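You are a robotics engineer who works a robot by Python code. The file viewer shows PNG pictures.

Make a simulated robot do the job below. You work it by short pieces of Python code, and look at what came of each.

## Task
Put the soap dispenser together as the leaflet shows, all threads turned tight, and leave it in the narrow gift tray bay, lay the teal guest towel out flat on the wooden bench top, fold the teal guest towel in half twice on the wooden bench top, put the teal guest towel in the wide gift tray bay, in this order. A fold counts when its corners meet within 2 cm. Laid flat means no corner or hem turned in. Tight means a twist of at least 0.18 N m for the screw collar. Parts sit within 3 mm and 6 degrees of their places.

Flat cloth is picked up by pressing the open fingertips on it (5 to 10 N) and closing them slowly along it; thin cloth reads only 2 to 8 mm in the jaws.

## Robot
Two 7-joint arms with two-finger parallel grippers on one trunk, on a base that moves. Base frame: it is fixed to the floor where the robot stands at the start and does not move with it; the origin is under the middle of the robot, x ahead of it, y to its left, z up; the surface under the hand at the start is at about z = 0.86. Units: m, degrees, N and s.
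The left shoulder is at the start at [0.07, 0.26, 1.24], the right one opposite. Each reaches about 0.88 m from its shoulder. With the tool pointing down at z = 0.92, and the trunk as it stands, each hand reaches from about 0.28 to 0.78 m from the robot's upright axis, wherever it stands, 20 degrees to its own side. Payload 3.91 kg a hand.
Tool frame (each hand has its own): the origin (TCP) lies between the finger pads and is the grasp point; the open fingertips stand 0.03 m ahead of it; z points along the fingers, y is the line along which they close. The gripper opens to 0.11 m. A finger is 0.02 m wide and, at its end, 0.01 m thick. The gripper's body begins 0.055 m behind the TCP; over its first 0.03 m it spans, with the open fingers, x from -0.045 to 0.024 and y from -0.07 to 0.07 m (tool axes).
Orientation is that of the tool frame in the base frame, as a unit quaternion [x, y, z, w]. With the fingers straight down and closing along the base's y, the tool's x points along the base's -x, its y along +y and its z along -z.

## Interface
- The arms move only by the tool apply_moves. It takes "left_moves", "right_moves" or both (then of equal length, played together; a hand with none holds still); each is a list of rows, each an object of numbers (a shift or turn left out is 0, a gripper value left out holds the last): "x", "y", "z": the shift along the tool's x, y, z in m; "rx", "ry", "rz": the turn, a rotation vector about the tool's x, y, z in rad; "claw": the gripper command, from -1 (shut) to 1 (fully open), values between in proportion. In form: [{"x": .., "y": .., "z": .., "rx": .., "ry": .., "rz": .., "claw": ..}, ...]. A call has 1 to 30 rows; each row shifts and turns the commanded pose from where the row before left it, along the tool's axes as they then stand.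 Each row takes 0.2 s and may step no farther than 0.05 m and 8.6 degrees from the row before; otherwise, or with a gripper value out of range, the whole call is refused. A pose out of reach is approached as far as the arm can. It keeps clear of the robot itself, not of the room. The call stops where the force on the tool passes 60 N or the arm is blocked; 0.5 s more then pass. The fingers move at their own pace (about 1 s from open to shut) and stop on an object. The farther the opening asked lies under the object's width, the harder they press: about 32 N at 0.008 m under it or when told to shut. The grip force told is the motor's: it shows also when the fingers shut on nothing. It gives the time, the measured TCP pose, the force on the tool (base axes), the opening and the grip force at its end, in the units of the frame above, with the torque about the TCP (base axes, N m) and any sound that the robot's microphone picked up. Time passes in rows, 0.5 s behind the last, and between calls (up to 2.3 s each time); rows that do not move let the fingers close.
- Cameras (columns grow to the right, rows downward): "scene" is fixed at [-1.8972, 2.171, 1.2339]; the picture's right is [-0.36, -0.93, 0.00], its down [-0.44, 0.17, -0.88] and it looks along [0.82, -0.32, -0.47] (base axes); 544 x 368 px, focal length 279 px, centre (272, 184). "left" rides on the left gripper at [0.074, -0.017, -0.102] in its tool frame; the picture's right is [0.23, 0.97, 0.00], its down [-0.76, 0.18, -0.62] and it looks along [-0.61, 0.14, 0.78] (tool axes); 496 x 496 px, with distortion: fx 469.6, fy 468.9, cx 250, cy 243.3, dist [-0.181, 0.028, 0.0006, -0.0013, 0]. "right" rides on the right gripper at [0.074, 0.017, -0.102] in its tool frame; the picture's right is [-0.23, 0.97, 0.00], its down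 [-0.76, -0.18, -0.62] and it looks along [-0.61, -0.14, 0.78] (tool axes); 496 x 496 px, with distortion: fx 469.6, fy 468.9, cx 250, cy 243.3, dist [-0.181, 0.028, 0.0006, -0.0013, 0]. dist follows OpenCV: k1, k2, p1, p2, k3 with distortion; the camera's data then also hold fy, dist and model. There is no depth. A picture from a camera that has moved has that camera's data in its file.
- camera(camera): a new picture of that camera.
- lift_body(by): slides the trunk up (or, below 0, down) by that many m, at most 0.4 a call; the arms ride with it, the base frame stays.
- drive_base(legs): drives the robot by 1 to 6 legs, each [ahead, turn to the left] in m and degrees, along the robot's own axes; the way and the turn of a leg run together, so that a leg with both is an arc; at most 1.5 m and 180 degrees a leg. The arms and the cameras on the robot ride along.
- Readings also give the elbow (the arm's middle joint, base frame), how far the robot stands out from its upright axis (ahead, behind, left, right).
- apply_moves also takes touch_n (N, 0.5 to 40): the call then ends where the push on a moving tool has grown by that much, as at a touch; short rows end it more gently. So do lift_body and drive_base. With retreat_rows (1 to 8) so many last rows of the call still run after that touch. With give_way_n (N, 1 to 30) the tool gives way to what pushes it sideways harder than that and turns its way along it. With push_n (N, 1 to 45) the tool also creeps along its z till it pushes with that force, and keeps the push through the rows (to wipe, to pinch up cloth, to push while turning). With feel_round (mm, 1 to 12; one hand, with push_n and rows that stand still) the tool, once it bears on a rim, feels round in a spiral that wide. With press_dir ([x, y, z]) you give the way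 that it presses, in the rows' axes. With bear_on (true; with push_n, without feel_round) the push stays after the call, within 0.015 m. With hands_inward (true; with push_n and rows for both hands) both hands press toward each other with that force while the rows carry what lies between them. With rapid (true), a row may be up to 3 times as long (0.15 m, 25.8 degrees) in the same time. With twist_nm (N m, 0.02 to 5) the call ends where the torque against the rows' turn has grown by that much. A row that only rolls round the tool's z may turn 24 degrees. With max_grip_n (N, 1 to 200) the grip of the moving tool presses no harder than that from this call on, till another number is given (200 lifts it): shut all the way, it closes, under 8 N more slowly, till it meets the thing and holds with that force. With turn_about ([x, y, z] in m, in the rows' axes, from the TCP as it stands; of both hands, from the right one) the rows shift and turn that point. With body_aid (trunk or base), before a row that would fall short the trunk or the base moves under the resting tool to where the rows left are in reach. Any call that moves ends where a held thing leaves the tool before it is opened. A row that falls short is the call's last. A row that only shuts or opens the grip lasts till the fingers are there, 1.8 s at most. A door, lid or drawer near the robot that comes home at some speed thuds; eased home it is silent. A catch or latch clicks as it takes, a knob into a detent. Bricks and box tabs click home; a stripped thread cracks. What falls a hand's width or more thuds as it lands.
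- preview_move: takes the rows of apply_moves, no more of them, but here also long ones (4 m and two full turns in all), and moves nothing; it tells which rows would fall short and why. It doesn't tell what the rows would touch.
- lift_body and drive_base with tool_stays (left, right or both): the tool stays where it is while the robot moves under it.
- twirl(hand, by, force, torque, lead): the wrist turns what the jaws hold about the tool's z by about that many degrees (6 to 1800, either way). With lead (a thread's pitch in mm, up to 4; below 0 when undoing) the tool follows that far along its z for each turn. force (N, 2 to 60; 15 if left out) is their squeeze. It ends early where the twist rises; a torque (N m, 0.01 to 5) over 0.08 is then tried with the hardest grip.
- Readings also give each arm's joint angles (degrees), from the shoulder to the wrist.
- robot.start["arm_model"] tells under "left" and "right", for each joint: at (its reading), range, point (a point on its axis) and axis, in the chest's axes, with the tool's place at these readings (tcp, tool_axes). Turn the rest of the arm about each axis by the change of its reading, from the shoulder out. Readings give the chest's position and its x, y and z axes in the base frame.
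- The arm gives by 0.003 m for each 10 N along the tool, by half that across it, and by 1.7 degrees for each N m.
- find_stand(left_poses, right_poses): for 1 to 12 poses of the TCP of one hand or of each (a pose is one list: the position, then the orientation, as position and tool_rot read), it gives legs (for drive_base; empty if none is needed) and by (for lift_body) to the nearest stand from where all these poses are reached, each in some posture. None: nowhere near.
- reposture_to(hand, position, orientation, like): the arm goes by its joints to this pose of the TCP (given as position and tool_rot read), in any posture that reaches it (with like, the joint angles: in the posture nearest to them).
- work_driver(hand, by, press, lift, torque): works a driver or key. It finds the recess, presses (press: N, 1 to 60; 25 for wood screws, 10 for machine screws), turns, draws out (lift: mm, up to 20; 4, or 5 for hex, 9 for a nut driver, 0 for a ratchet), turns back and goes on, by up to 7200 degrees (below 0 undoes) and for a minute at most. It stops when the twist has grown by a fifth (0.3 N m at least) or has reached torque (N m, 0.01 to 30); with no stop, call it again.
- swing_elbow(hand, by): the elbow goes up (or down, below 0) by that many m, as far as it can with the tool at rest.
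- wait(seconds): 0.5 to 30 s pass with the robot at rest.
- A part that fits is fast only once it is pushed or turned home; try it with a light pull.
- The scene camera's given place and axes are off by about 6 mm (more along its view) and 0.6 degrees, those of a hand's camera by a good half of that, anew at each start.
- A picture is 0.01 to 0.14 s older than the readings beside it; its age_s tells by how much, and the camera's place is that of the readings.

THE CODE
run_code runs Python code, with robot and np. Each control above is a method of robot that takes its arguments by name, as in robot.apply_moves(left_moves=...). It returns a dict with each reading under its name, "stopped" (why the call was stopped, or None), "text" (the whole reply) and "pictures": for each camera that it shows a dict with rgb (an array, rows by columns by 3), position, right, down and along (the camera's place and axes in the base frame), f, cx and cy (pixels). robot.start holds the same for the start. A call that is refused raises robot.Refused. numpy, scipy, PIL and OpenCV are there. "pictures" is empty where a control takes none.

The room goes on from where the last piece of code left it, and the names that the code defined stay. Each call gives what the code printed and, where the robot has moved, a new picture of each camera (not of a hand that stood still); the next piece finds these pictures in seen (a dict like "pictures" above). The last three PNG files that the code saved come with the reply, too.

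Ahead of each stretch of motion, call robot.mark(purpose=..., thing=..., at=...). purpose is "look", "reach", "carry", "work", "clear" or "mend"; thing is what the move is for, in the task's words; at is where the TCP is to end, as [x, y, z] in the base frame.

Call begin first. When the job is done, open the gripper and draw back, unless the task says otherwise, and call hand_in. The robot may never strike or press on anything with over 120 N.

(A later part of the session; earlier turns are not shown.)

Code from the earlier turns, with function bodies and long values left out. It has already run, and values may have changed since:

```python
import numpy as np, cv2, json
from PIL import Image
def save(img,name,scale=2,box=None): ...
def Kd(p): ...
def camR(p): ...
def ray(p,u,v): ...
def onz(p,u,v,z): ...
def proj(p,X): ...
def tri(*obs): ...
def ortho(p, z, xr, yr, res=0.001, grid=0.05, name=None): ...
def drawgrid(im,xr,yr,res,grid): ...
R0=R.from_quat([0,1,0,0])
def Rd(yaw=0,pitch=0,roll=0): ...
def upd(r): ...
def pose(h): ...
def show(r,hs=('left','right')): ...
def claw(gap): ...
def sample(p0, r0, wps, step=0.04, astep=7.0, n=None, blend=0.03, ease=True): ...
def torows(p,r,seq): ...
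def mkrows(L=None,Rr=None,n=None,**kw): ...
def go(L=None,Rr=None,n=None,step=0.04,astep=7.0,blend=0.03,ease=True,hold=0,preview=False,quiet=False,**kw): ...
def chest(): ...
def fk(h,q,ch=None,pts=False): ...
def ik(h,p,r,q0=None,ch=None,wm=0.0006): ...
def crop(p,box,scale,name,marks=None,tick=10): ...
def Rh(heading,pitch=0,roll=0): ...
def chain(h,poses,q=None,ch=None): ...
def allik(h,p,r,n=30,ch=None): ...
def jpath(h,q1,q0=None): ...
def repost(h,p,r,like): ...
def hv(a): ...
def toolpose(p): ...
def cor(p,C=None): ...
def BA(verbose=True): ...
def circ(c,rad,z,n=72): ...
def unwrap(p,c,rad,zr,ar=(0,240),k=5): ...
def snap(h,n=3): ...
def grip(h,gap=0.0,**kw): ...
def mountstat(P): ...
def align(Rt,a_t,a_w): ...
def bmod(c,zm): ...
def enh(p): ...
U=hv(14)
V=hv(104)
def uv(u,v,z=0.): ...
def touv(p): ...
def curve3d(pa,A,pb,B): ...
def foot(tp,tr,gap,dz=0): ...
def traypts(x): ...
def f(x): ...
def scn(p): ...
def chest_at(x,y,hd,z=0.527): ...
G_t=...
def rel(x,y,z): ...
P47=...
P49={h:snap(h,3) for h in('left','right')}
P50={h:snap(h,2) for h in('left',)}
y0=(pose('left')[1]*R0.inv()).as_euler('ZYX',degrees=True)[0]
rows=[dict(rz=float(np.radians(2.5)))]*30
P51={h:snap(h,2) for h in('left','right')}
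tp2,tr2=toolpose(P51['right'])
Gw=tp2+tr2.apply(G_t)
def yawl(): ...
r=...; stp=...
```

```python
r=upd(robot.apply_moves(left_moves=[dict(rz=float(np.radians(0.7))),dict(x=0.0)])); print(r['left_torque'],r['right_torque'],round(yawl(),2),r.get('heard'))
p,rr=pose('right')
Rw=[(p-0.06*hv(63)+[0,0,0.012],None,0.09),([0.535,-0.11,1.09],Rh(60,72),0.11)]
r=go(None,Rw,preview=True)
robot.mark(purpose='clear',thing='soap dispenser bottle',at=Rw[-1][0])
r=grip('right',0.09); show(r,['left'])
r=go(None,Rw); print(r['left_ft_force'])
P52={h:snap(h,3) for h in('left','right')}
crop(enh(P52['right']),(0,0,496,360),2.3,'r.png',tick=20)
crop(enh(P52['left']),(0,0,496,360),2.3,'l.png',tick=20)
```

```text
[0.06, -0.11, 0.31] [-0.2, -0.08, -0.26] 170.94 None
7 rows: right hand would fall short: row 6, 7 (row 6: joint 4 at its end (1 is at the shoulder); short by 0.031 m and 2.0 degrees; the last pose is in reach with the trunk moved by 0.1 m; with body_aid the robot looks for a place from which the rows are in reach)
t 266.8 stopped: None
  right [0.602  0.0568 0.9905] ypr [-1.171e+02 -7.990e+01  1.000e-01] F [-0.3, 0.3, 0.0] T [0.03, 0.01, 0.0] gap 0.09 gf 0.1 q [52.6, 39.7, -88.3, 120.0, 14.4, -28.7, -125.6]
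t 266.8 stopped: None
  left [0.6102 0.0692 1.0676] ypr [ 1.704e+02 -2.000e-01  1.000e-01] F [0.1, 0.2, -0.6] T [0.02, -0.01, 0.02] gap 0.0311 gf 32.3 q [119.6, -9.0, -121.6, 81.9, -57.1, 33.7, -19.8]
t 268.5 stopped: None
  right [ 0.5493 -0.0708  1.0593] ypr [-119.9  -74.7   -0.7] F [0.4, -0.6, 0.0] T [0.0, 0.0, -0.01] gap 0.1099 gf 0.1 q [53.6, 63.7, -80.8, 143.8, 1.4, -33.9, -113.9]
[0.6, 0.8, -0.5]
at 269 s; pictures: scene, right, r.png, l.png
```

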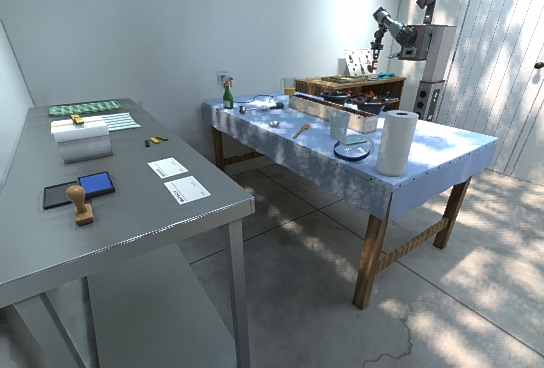

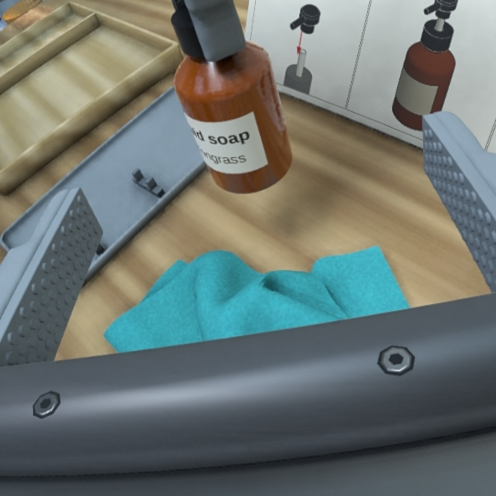

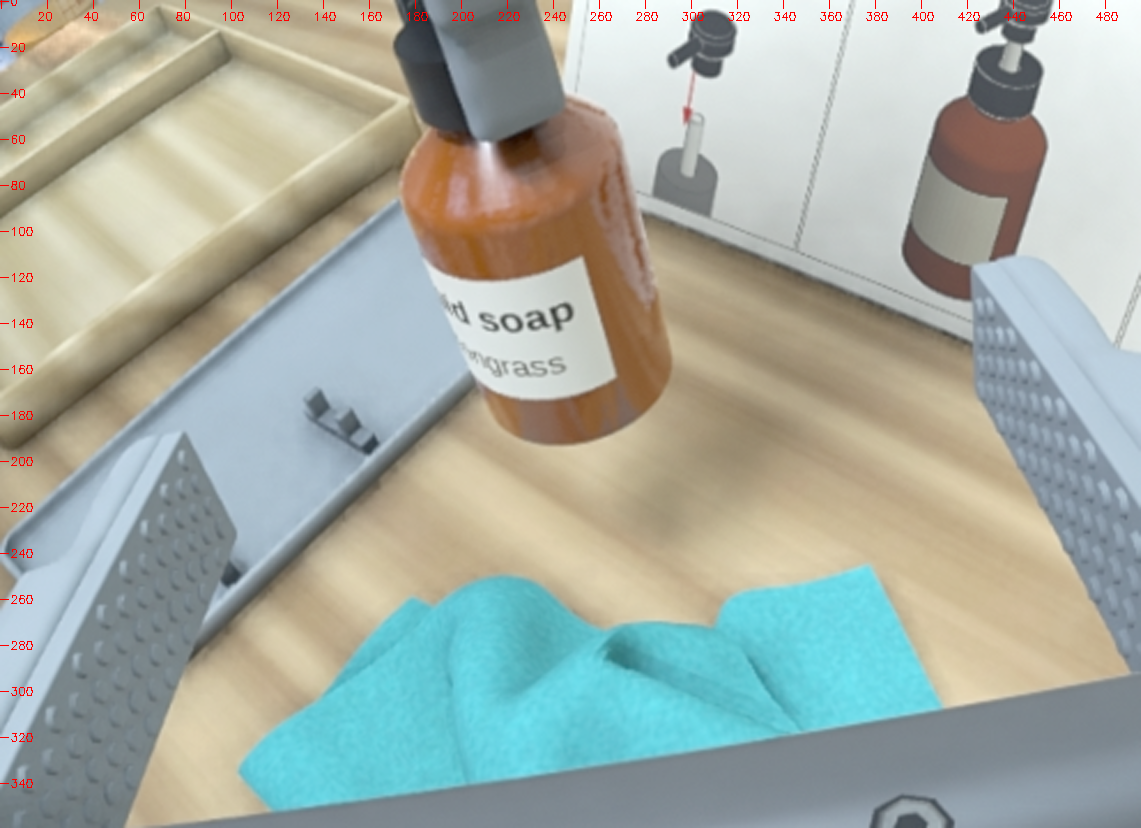

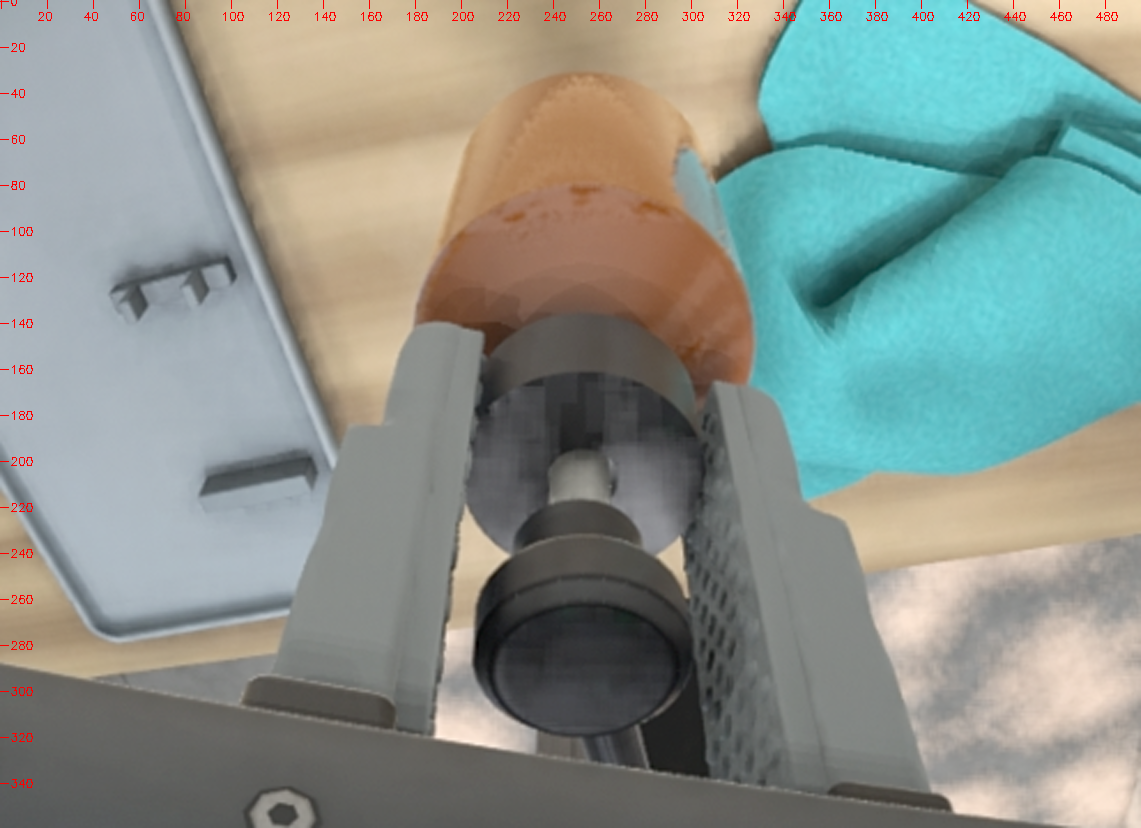

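```python
cl=cor(P52['left']);tp,tr=toolpose(P52['left'])
q=onz(cl,253.5,290.5,tp[2]+0.0245);q2=onz(cl,268,330,tp[2]+0.0205);d=q2-q;print('spout',np.degrees(np.arctan2(d[1],d[0]))%360,np.linalg.norm(d))
Image.fromarray(unwrap(cor(P52['right']),tp,0.028,(tp[2]-0.12,tp[2]-0.06),(150,310),4)).save('u.png')
p,rr=pose('left')
bay=np.array([0.497,0.604,0.0])
Lw=[([0.58,0.33,1.065],Rh(-10,0)),(bay+[0,0,1.05],Rh(-10,0)),(bay+[0,0,1.01],Rh(-10,0))]
r=go(Lw,step=0.034,preview=True)
if 'every row' in r['text']:
    robot.mark(purpose='carry',thing='soap dispenser',at=[0.497,0.604,0.992])
    r=go(Lw,step=0.034); print(r['left_elbow'])
    P53={h:snap(h,2) for h in('left','right')}
```

```text
spout 195.49494432967433 0.01980524539291106
19 rows: every row is in reach
t 272.8 stopped: None
  left [0.497  0.6022 1.0133] ypr [1.698e+02 1.000e-01 0.000e+00] F [1.1, 0.2, -0.3] T [-0.05, -0.01, 0.0] gap 0.0311 gf 32.4 q [117.5, 50.8, -134.9, 80.5, -70.2, 20.4, -86.6]
[0.2679, 0.5714, 1.3381]
at 273 s; pictures: scene, left, u.png
```

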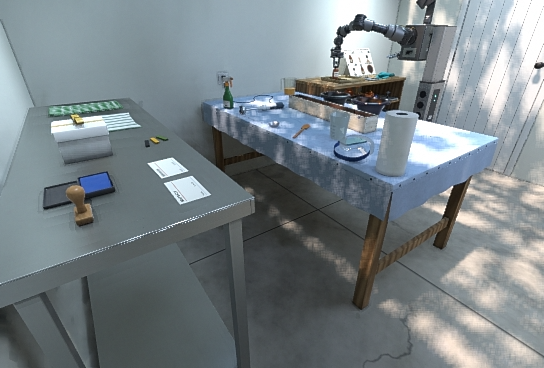

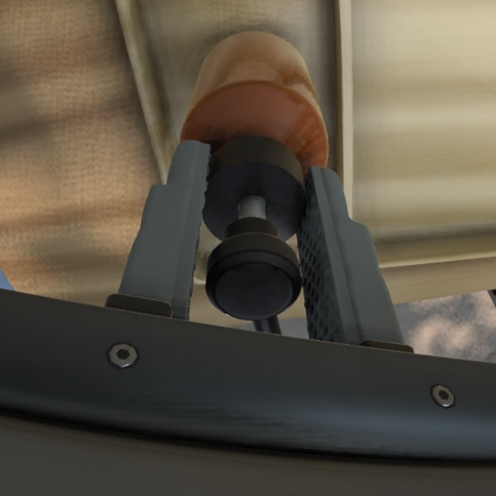

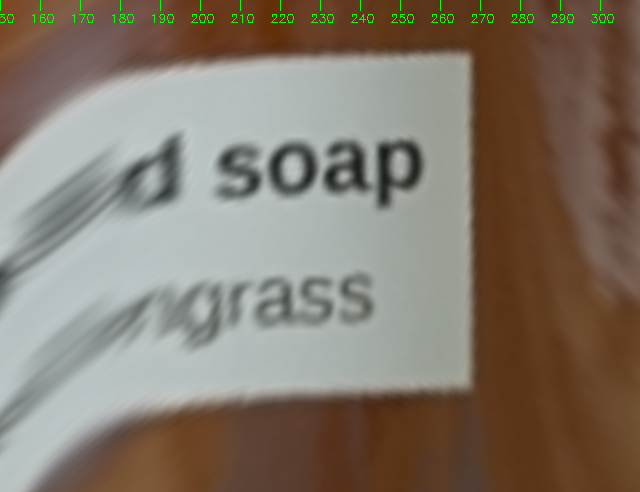

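```python
r=upd(robot.apply_moves(left_moves=[dict(z=0.005)]*6,touch_n=3.5)); show(r,['left'])
def orthouv(p,z,ur=(0.40,0.78),vr=(-0.42,0.06),res=0.0006,grid=0.05,name=None,marks=None):
    us=np.arange(ur[1],ur[0],-res); vs=np.arange(vr[1],vr[0],-res)
    Ug,Vg=np.meshgrid(us,vs,indexing='ij')
    Pw=Ug.reshape(-1,1)*U+Vg.reshape(-1,1)*V+[0,0,z]
    q=proj(p,Pw).astype(np.float32)
    im=np.ascontiguousarray(cv2.remap(p['rgb'],q[:,0].reshape(Ug.shape),q[:,1].reshape(Ug.shape),cv2.INTER_CUBIC))
    if grid: drawgrid(im,ur,vr,res,grid)
    if marks is not None:
        for u,v in marks: cv2.circle(im,(int(round((vr[1]-v)/res)),int(round((ur[1]-u)/res))),2,(255,0,0),-1)
    if name: Image.fromarray(im).save(name)
    return im
ims=[orthouv(cor(p_),0.866,res=0.0008) for p_ in(P47['left'],P52['left'],P53['right'],P49['left'])]
Image.fromarray(np.vstack([np.hstack(ims[:2]),np.hstack(ims[2:])])).save('o.png')
```

```text
t 274.5 stopped: stopped in row 6 (left hand): the force on the tool changed by as much as was asked; the commanded pose now lies on the row's line, as far along as the tool got
  left [0.4971 0.6034 0.9933] ypr [169.9   0.2   0. ] F [-1.1, 0.4, -0.1] T [0.04, -0.02, 0.02] gap 0.0311 gf 30.9 q [113.9, 51.6, -132.1, 79.8, -70.0, 18.3, -87.2]
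at 275 s; pictures: scene, left, o.png
```

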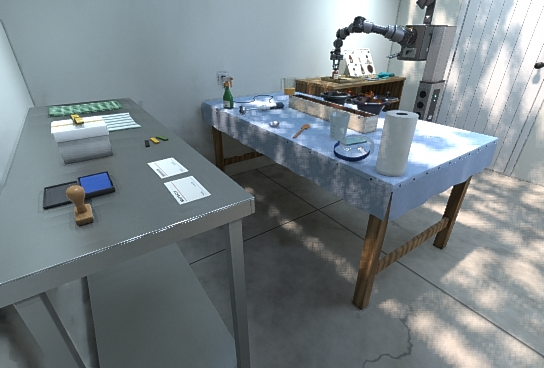

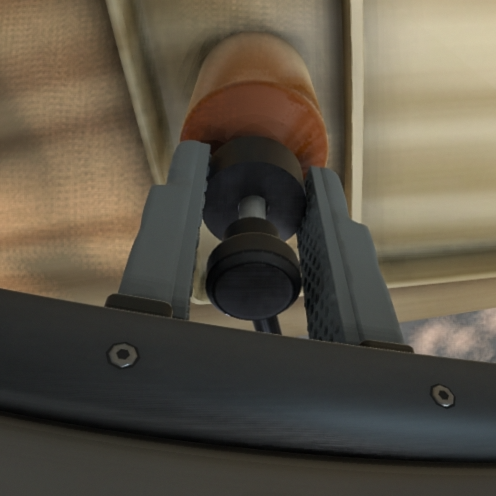

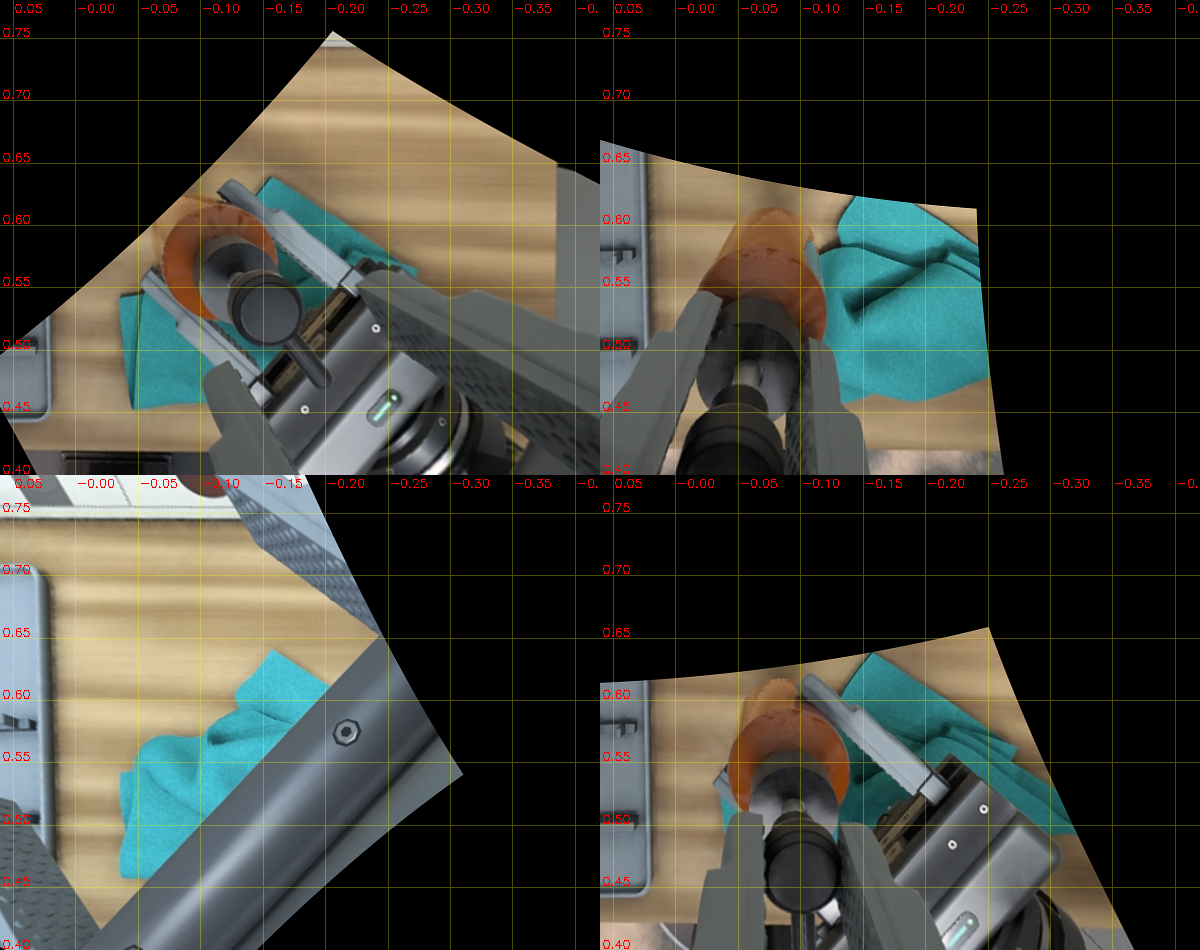

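```python
robot.mark(purpose='clear',thing='soap dispenser',at=[0.497,0.603,1.09])
r=upd(robot.apply_moves(left_moves=[dict(z=0.0015),dict(claw=claw(0.06))])); show(r,['left'])
p,rr=pose('left')
Lw=[(p+[0,0,0.10],None,0.08),([0.53,0.40,1.12],Rh(25,0),0.11),(uv(0.56,-0.02,1.10),Rh(80,0),0.11)]
Rw=[(uv(0.57,-0.30,1.07),Rh(20,40),0.11),(uv(0.55,-0.36,1.08),Rh(-40,0),0.11)]
print(ik('right',Rw[-1][0],Rw[-1][1],[90,30,-110,110,-60,0,30]))
r=go(Lw,Rw,preview=True)
```

```text
t 275.7 stopped: None
  left [0.4971 0.6038 0.9915] ypr [1.699e+02 1.000e-01 0.000e+00] F [0.2, -0.8, 0.4] T [0.03, -0.01, -0.01] gap 0.0604 gf 0.0 q [113.8, 51.7, -132.1, 79.9, -69.8, 18.2, -87.1]
(array([ 127.,   40., -126.,  116.,  -69.,   20.,   34.]), 0.0, 0.0)
19 rows: right hand would fall short: row 1, 2, 3, 4 (row 1: joint 4 at its end (1 is at the shoulder); short by 0.006 m and 3.0 degrees; another posture of the arm reaches the last pose; with body_aid the robot looks for a place from which the rows are in reach)
at 276 s; pictures: scene, left
```

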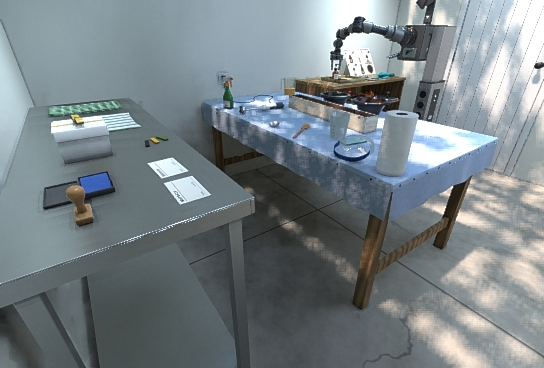

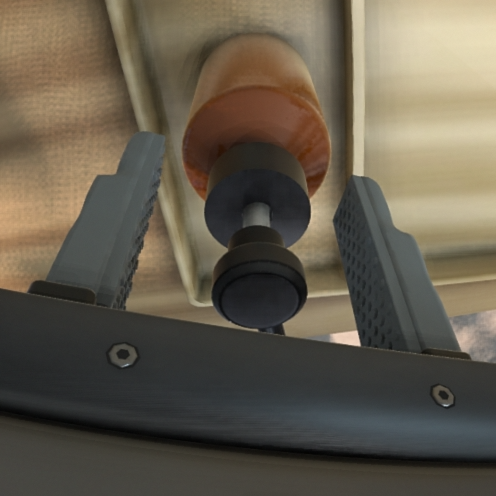

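```python
Rw=[([0.62,-0.10,1.05],Rh(42,55),0.11),(uv(0.58,-0.34,1.07),Rh(0,22),0.11),(uv(0.55,-0.37,1.08),Rh(-40,0),0.11)]
r=go(Lw,Rw,preview=True)
if 'every row' in r['text']:
    robot.mark(purpose='reach',thing='teal guest towel',at=Lw[-1][0].tolist())
    r=go(Lw,Rw); print(r['left_elbow'],r['right_elbow'])
    P54={h:snap(h,5) for h in('left','right')}
    crop(enh(P54['left']),(40,0,460,350),2.7,'l.png',tick=20);crop(enh(P54['right']),(40,0,460,350),2.7,'r.png',tick=20)
    ims=[orthouv(cor(p_),0.866,res=0.0007,ur=(0.40,0.72),vr=(-0.42,0.04)) for p_ in(P54['left'],P54['right'])]
    Image.fromarray(np.hstack(ims)).save('o.png')
```

```text
19 rows: every row is in reach
t 280.0 stopped: None
  left [0.5481 0.1125 1.0982] ypr [-100.    -0.5   -0.2] F [0.0, 0.4, 1.2] T [0.06, 0.02, -0.01] gap 0.11 gf 0.1 q [118.6, 3.7, -106.9, 99.6, -71.0, 25.7, 72.9]
  right [ 0.6226 -0.2264  1.0804] ypr [140.1  -0.2  -0.2] F [0.8, -0.3, 0.1] T [-0.04, -0.03, 0.0] gap 0.1099 gf 0.0 q [124.8, 42.6, -121.5, 115.4, -73.2, 19.5, 31.5]
[0.4274, 0.3184, 1.4145] [0.5105, -0.4336, 1.3954]
at 280 s; pictures: scene, right, left, l.png, r.png, o.png
```

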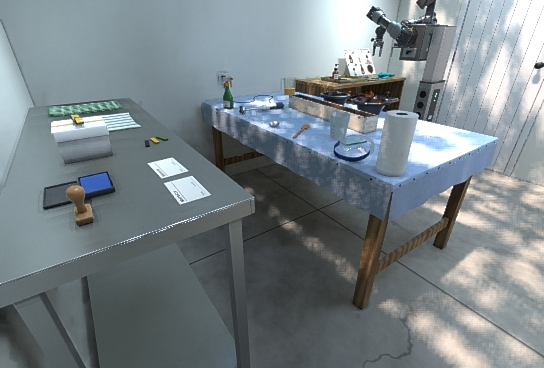

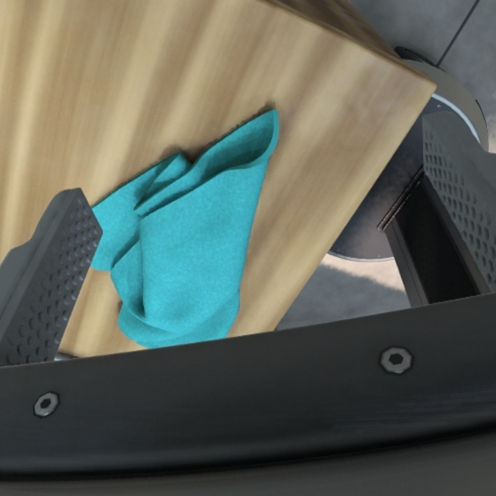

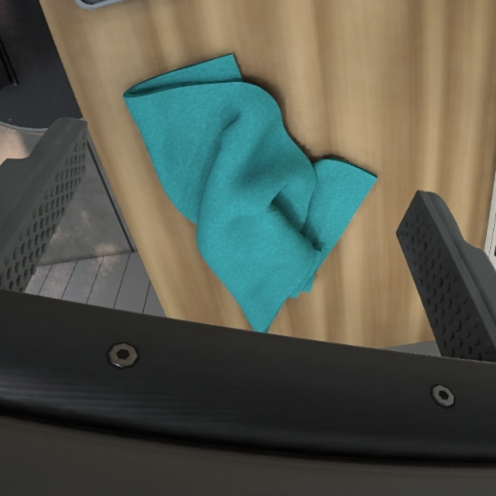

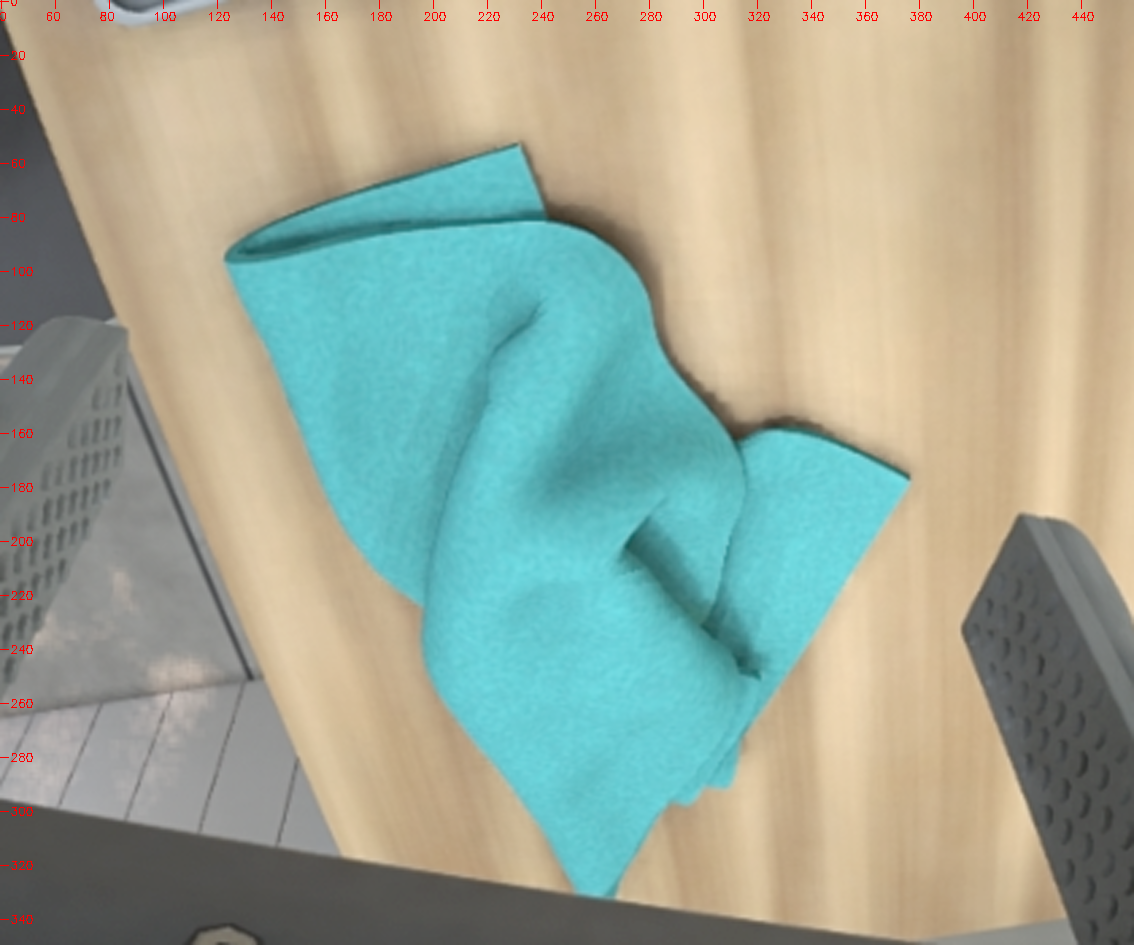

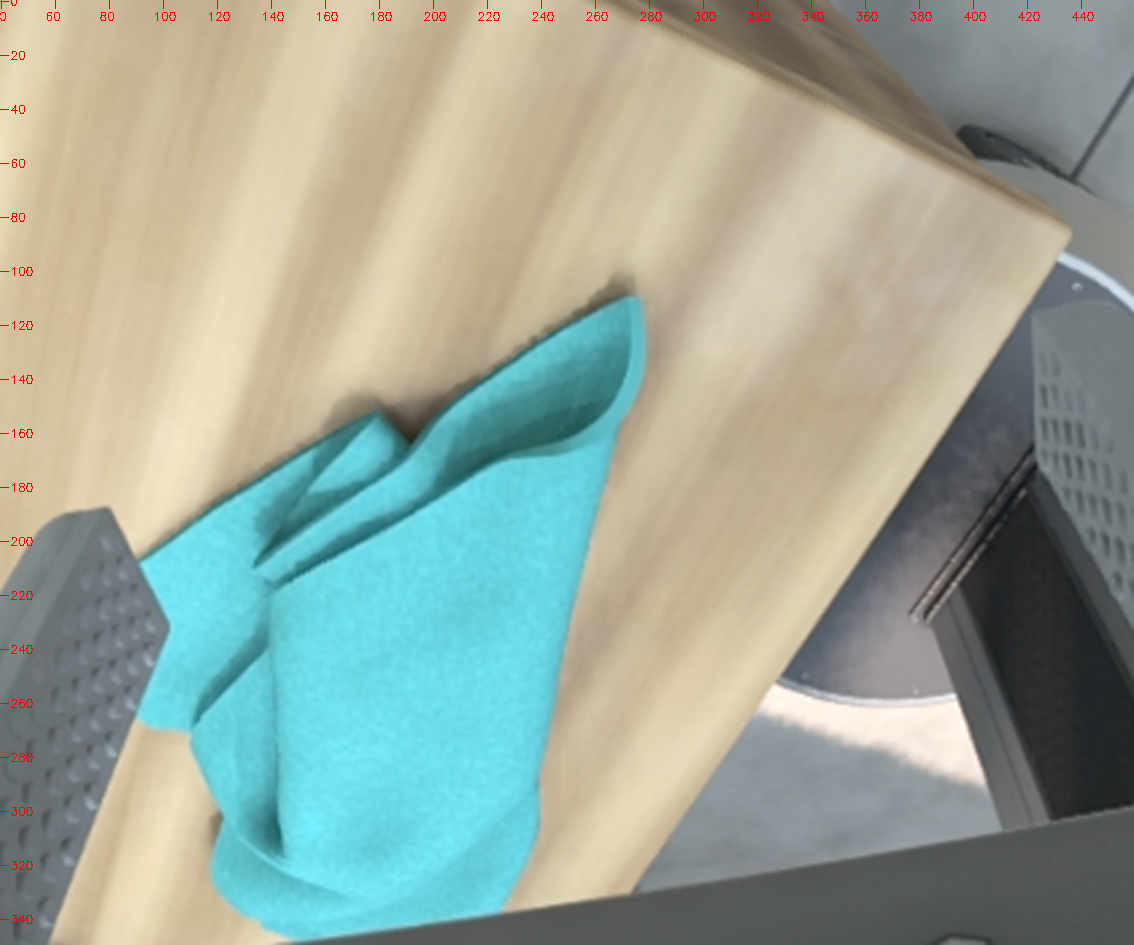

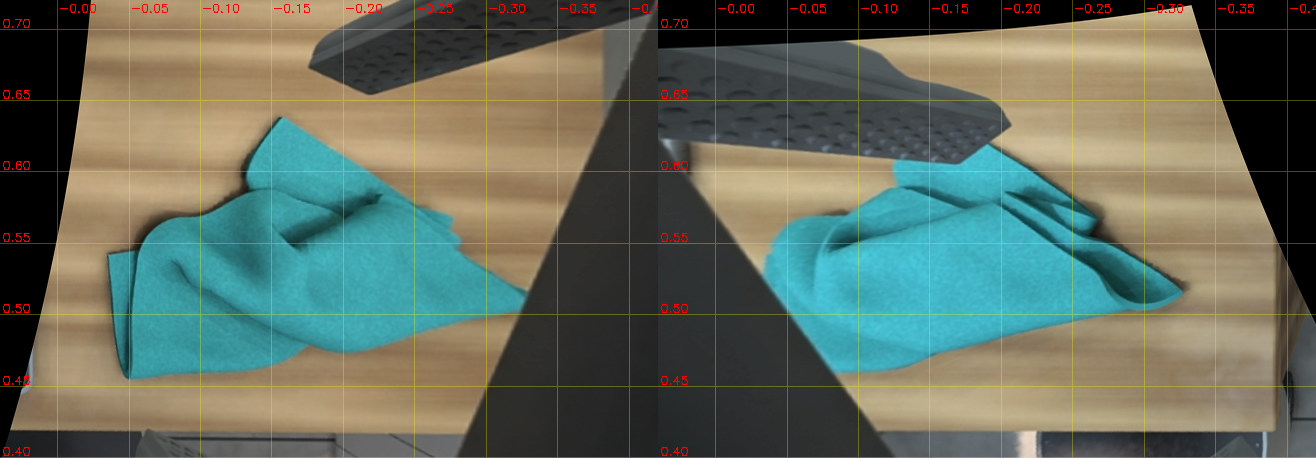

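```python
cl=cor(P54['left']);cr=cor(P54['right'])
A_,e=tri((cl,376.5,177),(cor(P53['right']),378.5,246.5),(cor(P50['left']),385.5,10.5));print(touv(A_),e)
D_,e=tri((cl,231.5,53),(cor(P53['right']),179,260),(cor(P47['left']),153,33));print(touv(D_),e)
print('A hems',touv(onz(cl,345,222,0.866)),touv(onz(cl,345,162,0.868)))
for z in(0.866,0.872,0.88): print('B',touv(onz(cr,274,109,z)),'hem',touv(onz(cr,235,128,0.866)))
print(tri((cr,178,152),(cl,310,291)),tri((cr,133,210),(cl,320,250)))
def ang(d): return np.degrees(np.arctan2(d[1],d[0]))
hA=ang(A_-onz(cl,345,222,0.866))-45; print('A outward bisector heading',hA)
B_=onz(cr,274,109,0.872); hB=ang(B_-onz(cr,235,128,0.866))+28; print('B outward',hB)
gA=A_-0.021*hv(hA); gA[2]=0.861; gB=B_-0.017*hv(hB); gB[2]=0.861
RA=Rh(hA,0);RB=Rh(hB,0)
Lw=[(gA+[0,0,0.11],RA,0.06),(gA+[0,0,0.055],RA,0.05)];Rw=[(gB+[0,0,0.12],RB,0.06),(gB+[0,0,0.06],RB,0.052)]
go([*Lw,(gA+[0,0,0.025],RA)],[*Rw,(gB+[0,0,0.025],RB)],preview=True);
```

```text
[ 0.6394 -0.1578  0.8654] [0.0011, 0.0008, 0.0005]
[ 0.5416 -0.0354  0.8645] [0.0001, 0.0001, 0.0002]
A hems [ 0.6087 -0.198   0.866 ] [ 0.6129 -0.1368  0.868 ]
B [ 0.516 -0.327  0.866] hem [ 0.5358 -0.3024  0.866 ]
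B [ 0.5172 -0.3291  0.872 ] hem [ 0.5358 -0.3024  0.866 ]
B [ 0.5188 -0.332   0.88  ] hem [ 0.5358 -0.3024  0.866 ]
(array([ 0.61703584, -0.12514267,  0.87168459]), [0.0002, 0.0002]) (array([ 0.61879529, -0.06569787,  0.88070856]), [0.0014, 0.0014])
A outward bisector heading 21.66245006828207
B outward -82.8704041798375
12 rows: every row is in reach
at 280 s; pictures: scene
```

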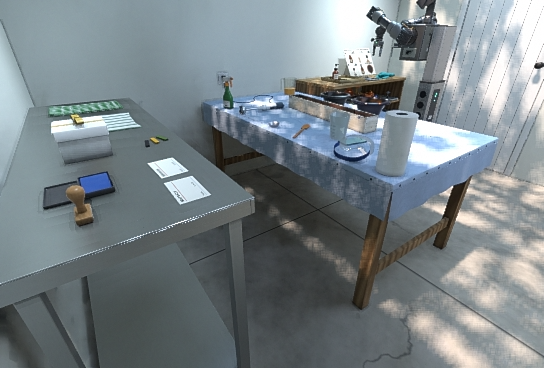

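```python
print(gA,gB,touv(gA),touv(gB),hA,hB)
print(pose('left'),pose('right'))
P55={h:snap(h,4) for h in ['left','right']}
from PIL import Image
Image.fromarray(np.hstack([np.asarray(P55[h]['rgb']).astype(np.uint8) for h in ['left','right']])).resize((1984,992),Image.LANCZOS).save('p55.png')
```

```text
[ 0.63908711 -0.0061337   0.861     ] [ 0.57932105 -0.17735293  0.861     ] [ 0.6186 -0.1606  0.861 ] [ 0.5192 -0.3122  0.861 ] 21.66245006828207 -82.8704041798375
(array([0.5481, 0.1125, 1.0982]), Rotation.from_matrix(array([[ 0.17328001,  0.9848704 , -0.00207953],
                            [ 0.98483841, -0.17325602,  0.00869804],
                            [ 0.00820615, -0.0035552 , -0.99996001]]))) (array([ 0.6226, -0.2264,  1.0804]), Rotation.from_matrix(array([[ 7.67403484e-01, -6.41149091e-01,  4.44250645e-03],
                            [-6.41157092e-01, -7.67409485e-01,  5.16058831e-04],
                            [ 3.07835093e-03, -3.24436986e-03, -9.99989999e-01]])))
at 280 s; pictures: p55.png
```

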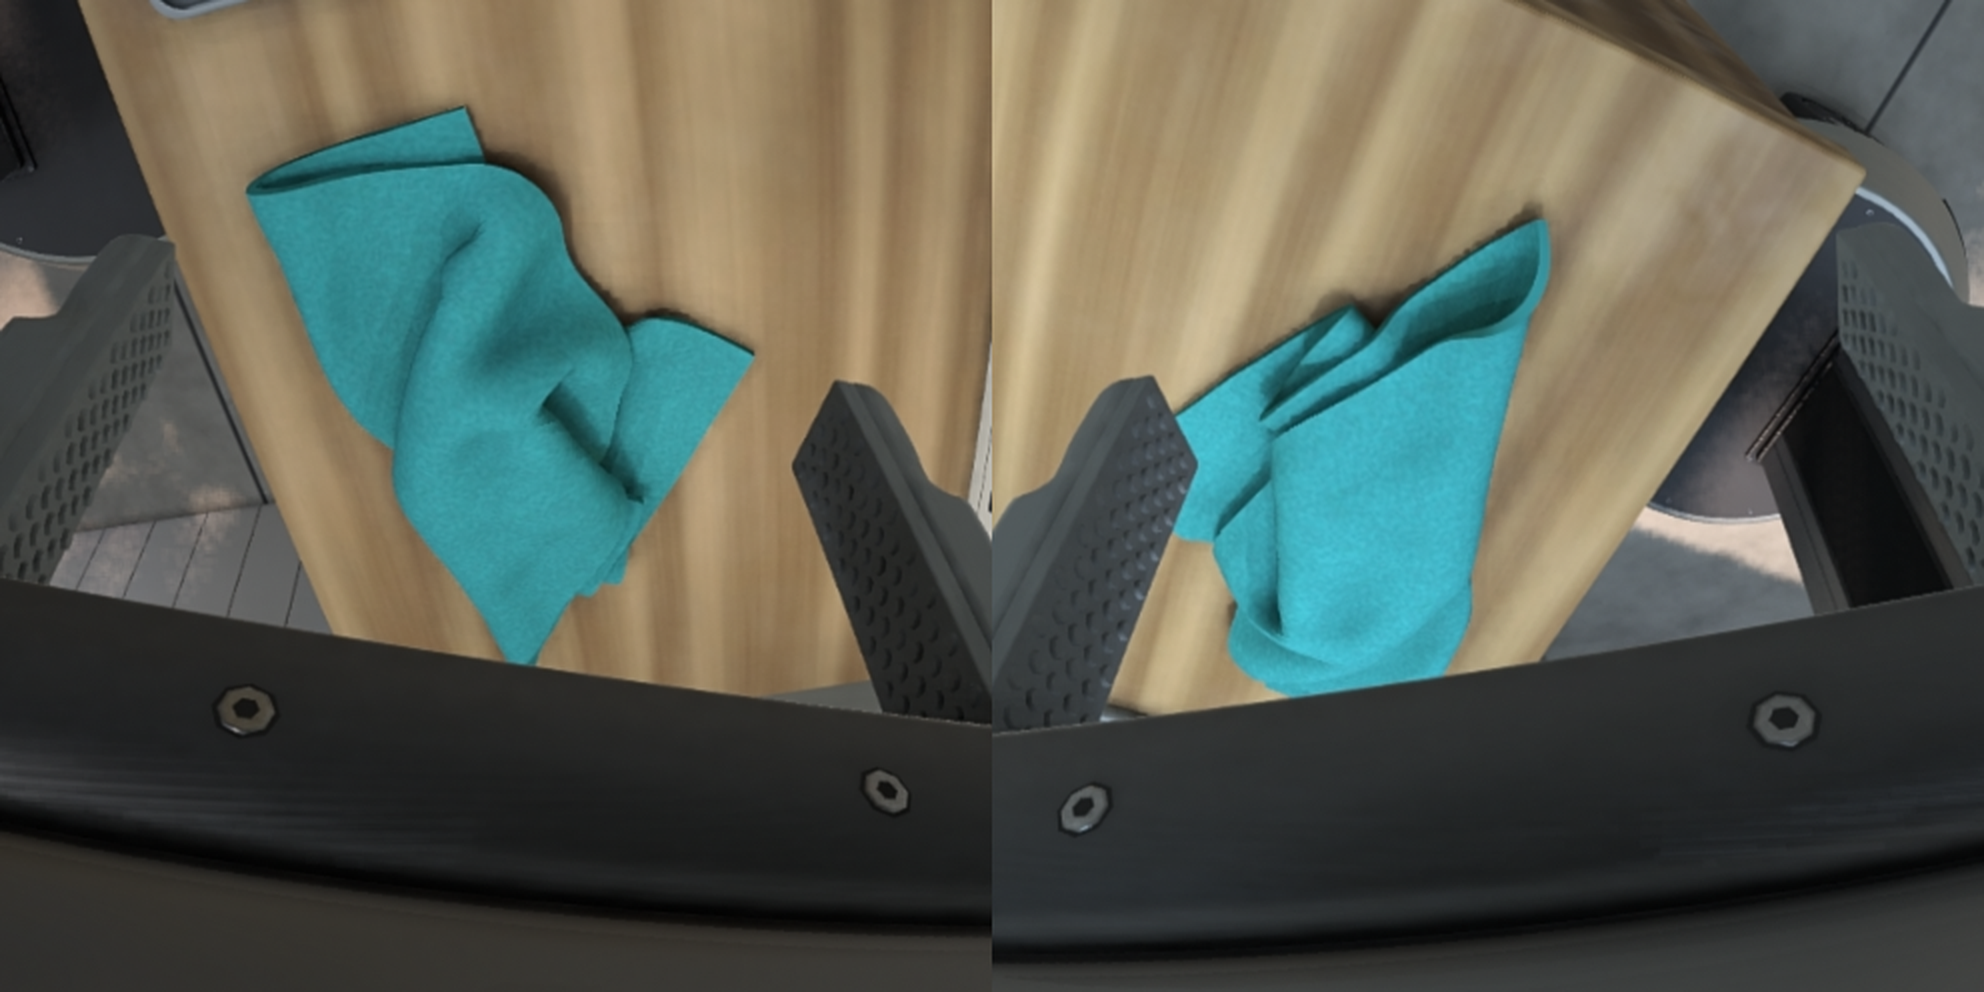

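```python
pl,pr=cor(P55['left']),cor(P55['right'])
mk=[touv(x)[:2] for x in np.vstack([foot(gA+[0,0,0.029],RA,0.05),foot(gB+[0,0,0.029],RB,0.052)])]
a=orthouv(pl,0.865,marks=mk); b=orthouv(pr,0.870,marks=mk)
Image.fromarray(np.hstack([a,b])).save('o55.png')
S55=snap('scene',6)
Image.fromarray(S55['rgb']).resize((1632,1104),Image.LANCZOS).save('s55.png')
```

```text
at 280 s; pictures: o55.png, s55.png
```

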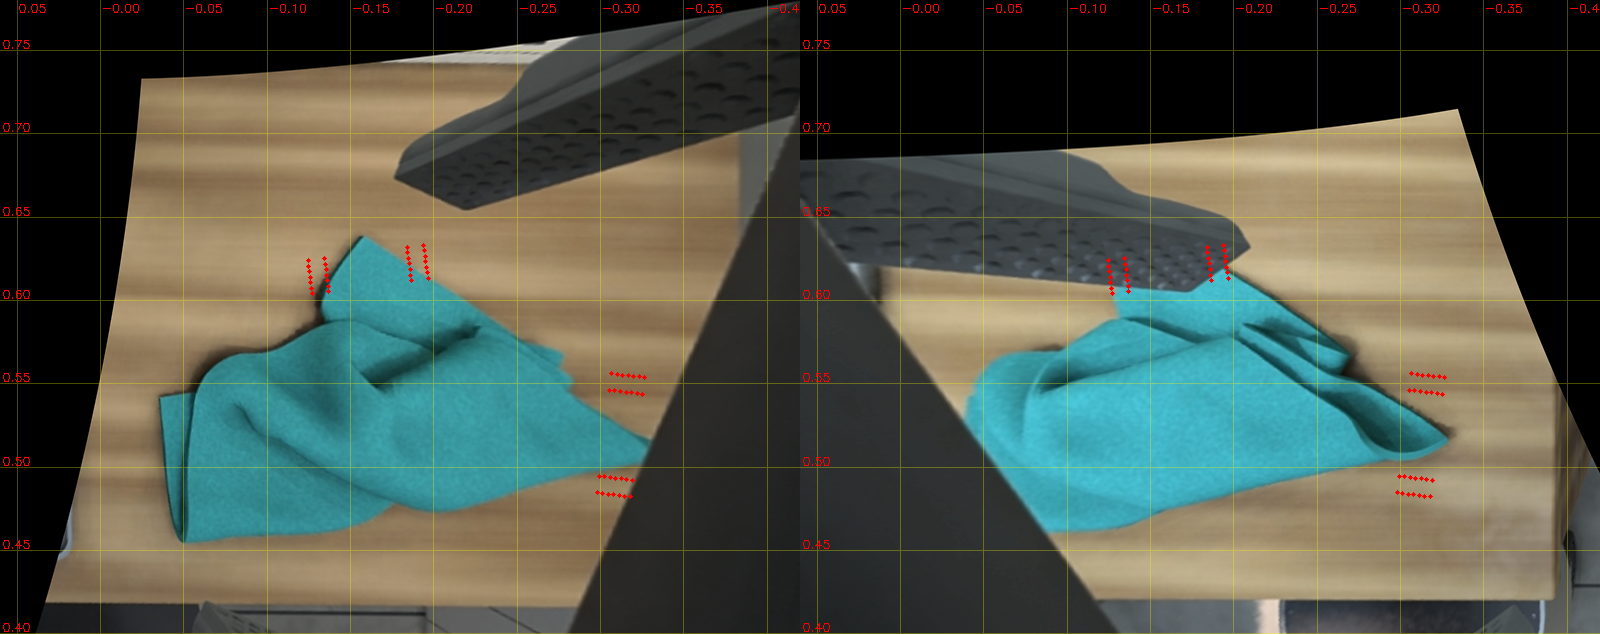

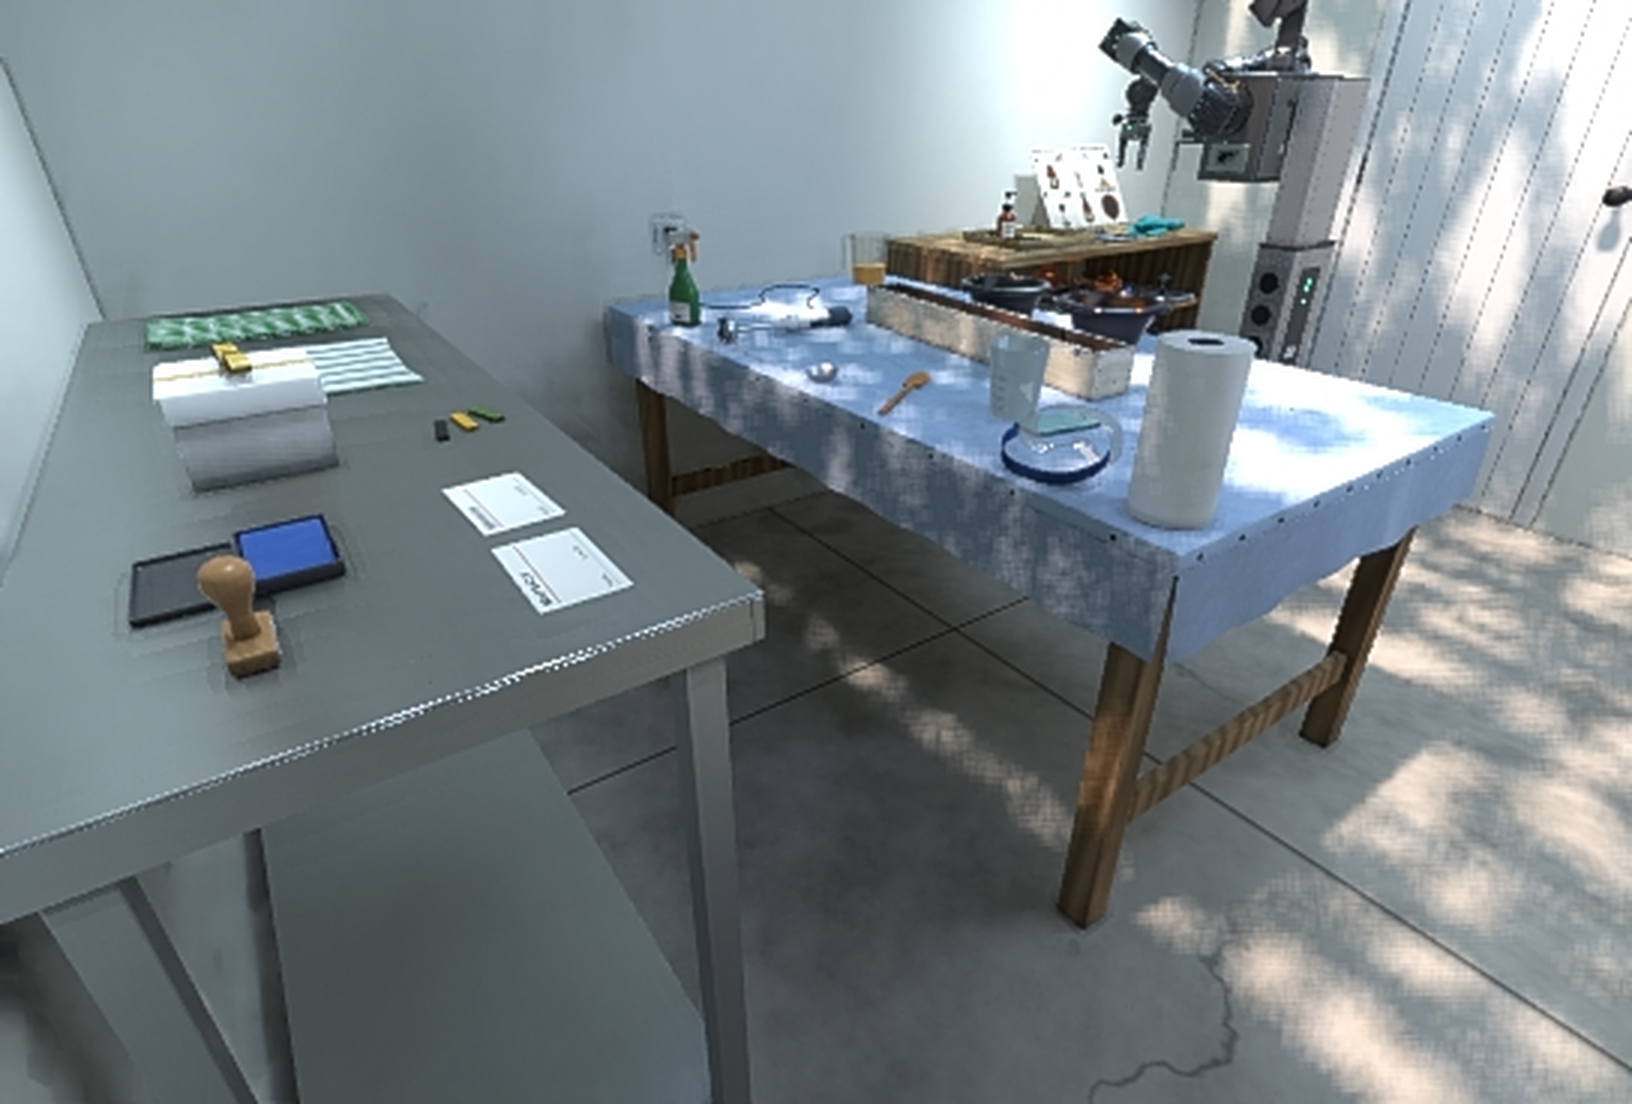

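```python
robot.mark(purpose='reach',thing='teal guest towel',at=[float(x) for x in gA+[0,0,0.029]])
r=go(Lw,Rw)
P56={h:snap(h,4) for h in ['left','right']}
ims=[]
for h,g,Rg,gp in (('left',gA,RA,0.05),('right',gB,RB,0.052)):
    p=cor(P56[h]); tp,tr=pose(h)
    m=proj(p,foot(tp,tr,gp,tp[2]-0.890))
    ims.append(crop(p,(40,60,460,400),2.3,None,marks=m,tick=20))
Image.fromarray(np.hstack(ims)).save('p56.png')
```

```text
t 282.6 stopped: None
  left [ 0.6373 -0.0056  0.9157] ypr [-1.582e+02  1.000e-01  1.000e-01] F [0.6, -0.2, 0.8] T [-0.01, 0.01, -0.02] gap 0.0499 gf 0.1 q [95.5, -23.8, -122.0, 52.3, -64.5, 24.5, -0.9]
  right [ 0.5799 -0.1776  0.9224] ypr [96.8 -0.2  0.3] F [0.2, 0.2, -1.9] T [-0.03, -0.01, 0.01] gap 0.0514 gf 0.1 q [103.4, 35.6, -123.0, 119.5, -63.1, -2.0, 86.2]
at 283 s; pictures: scene, right, left, p56.png
```

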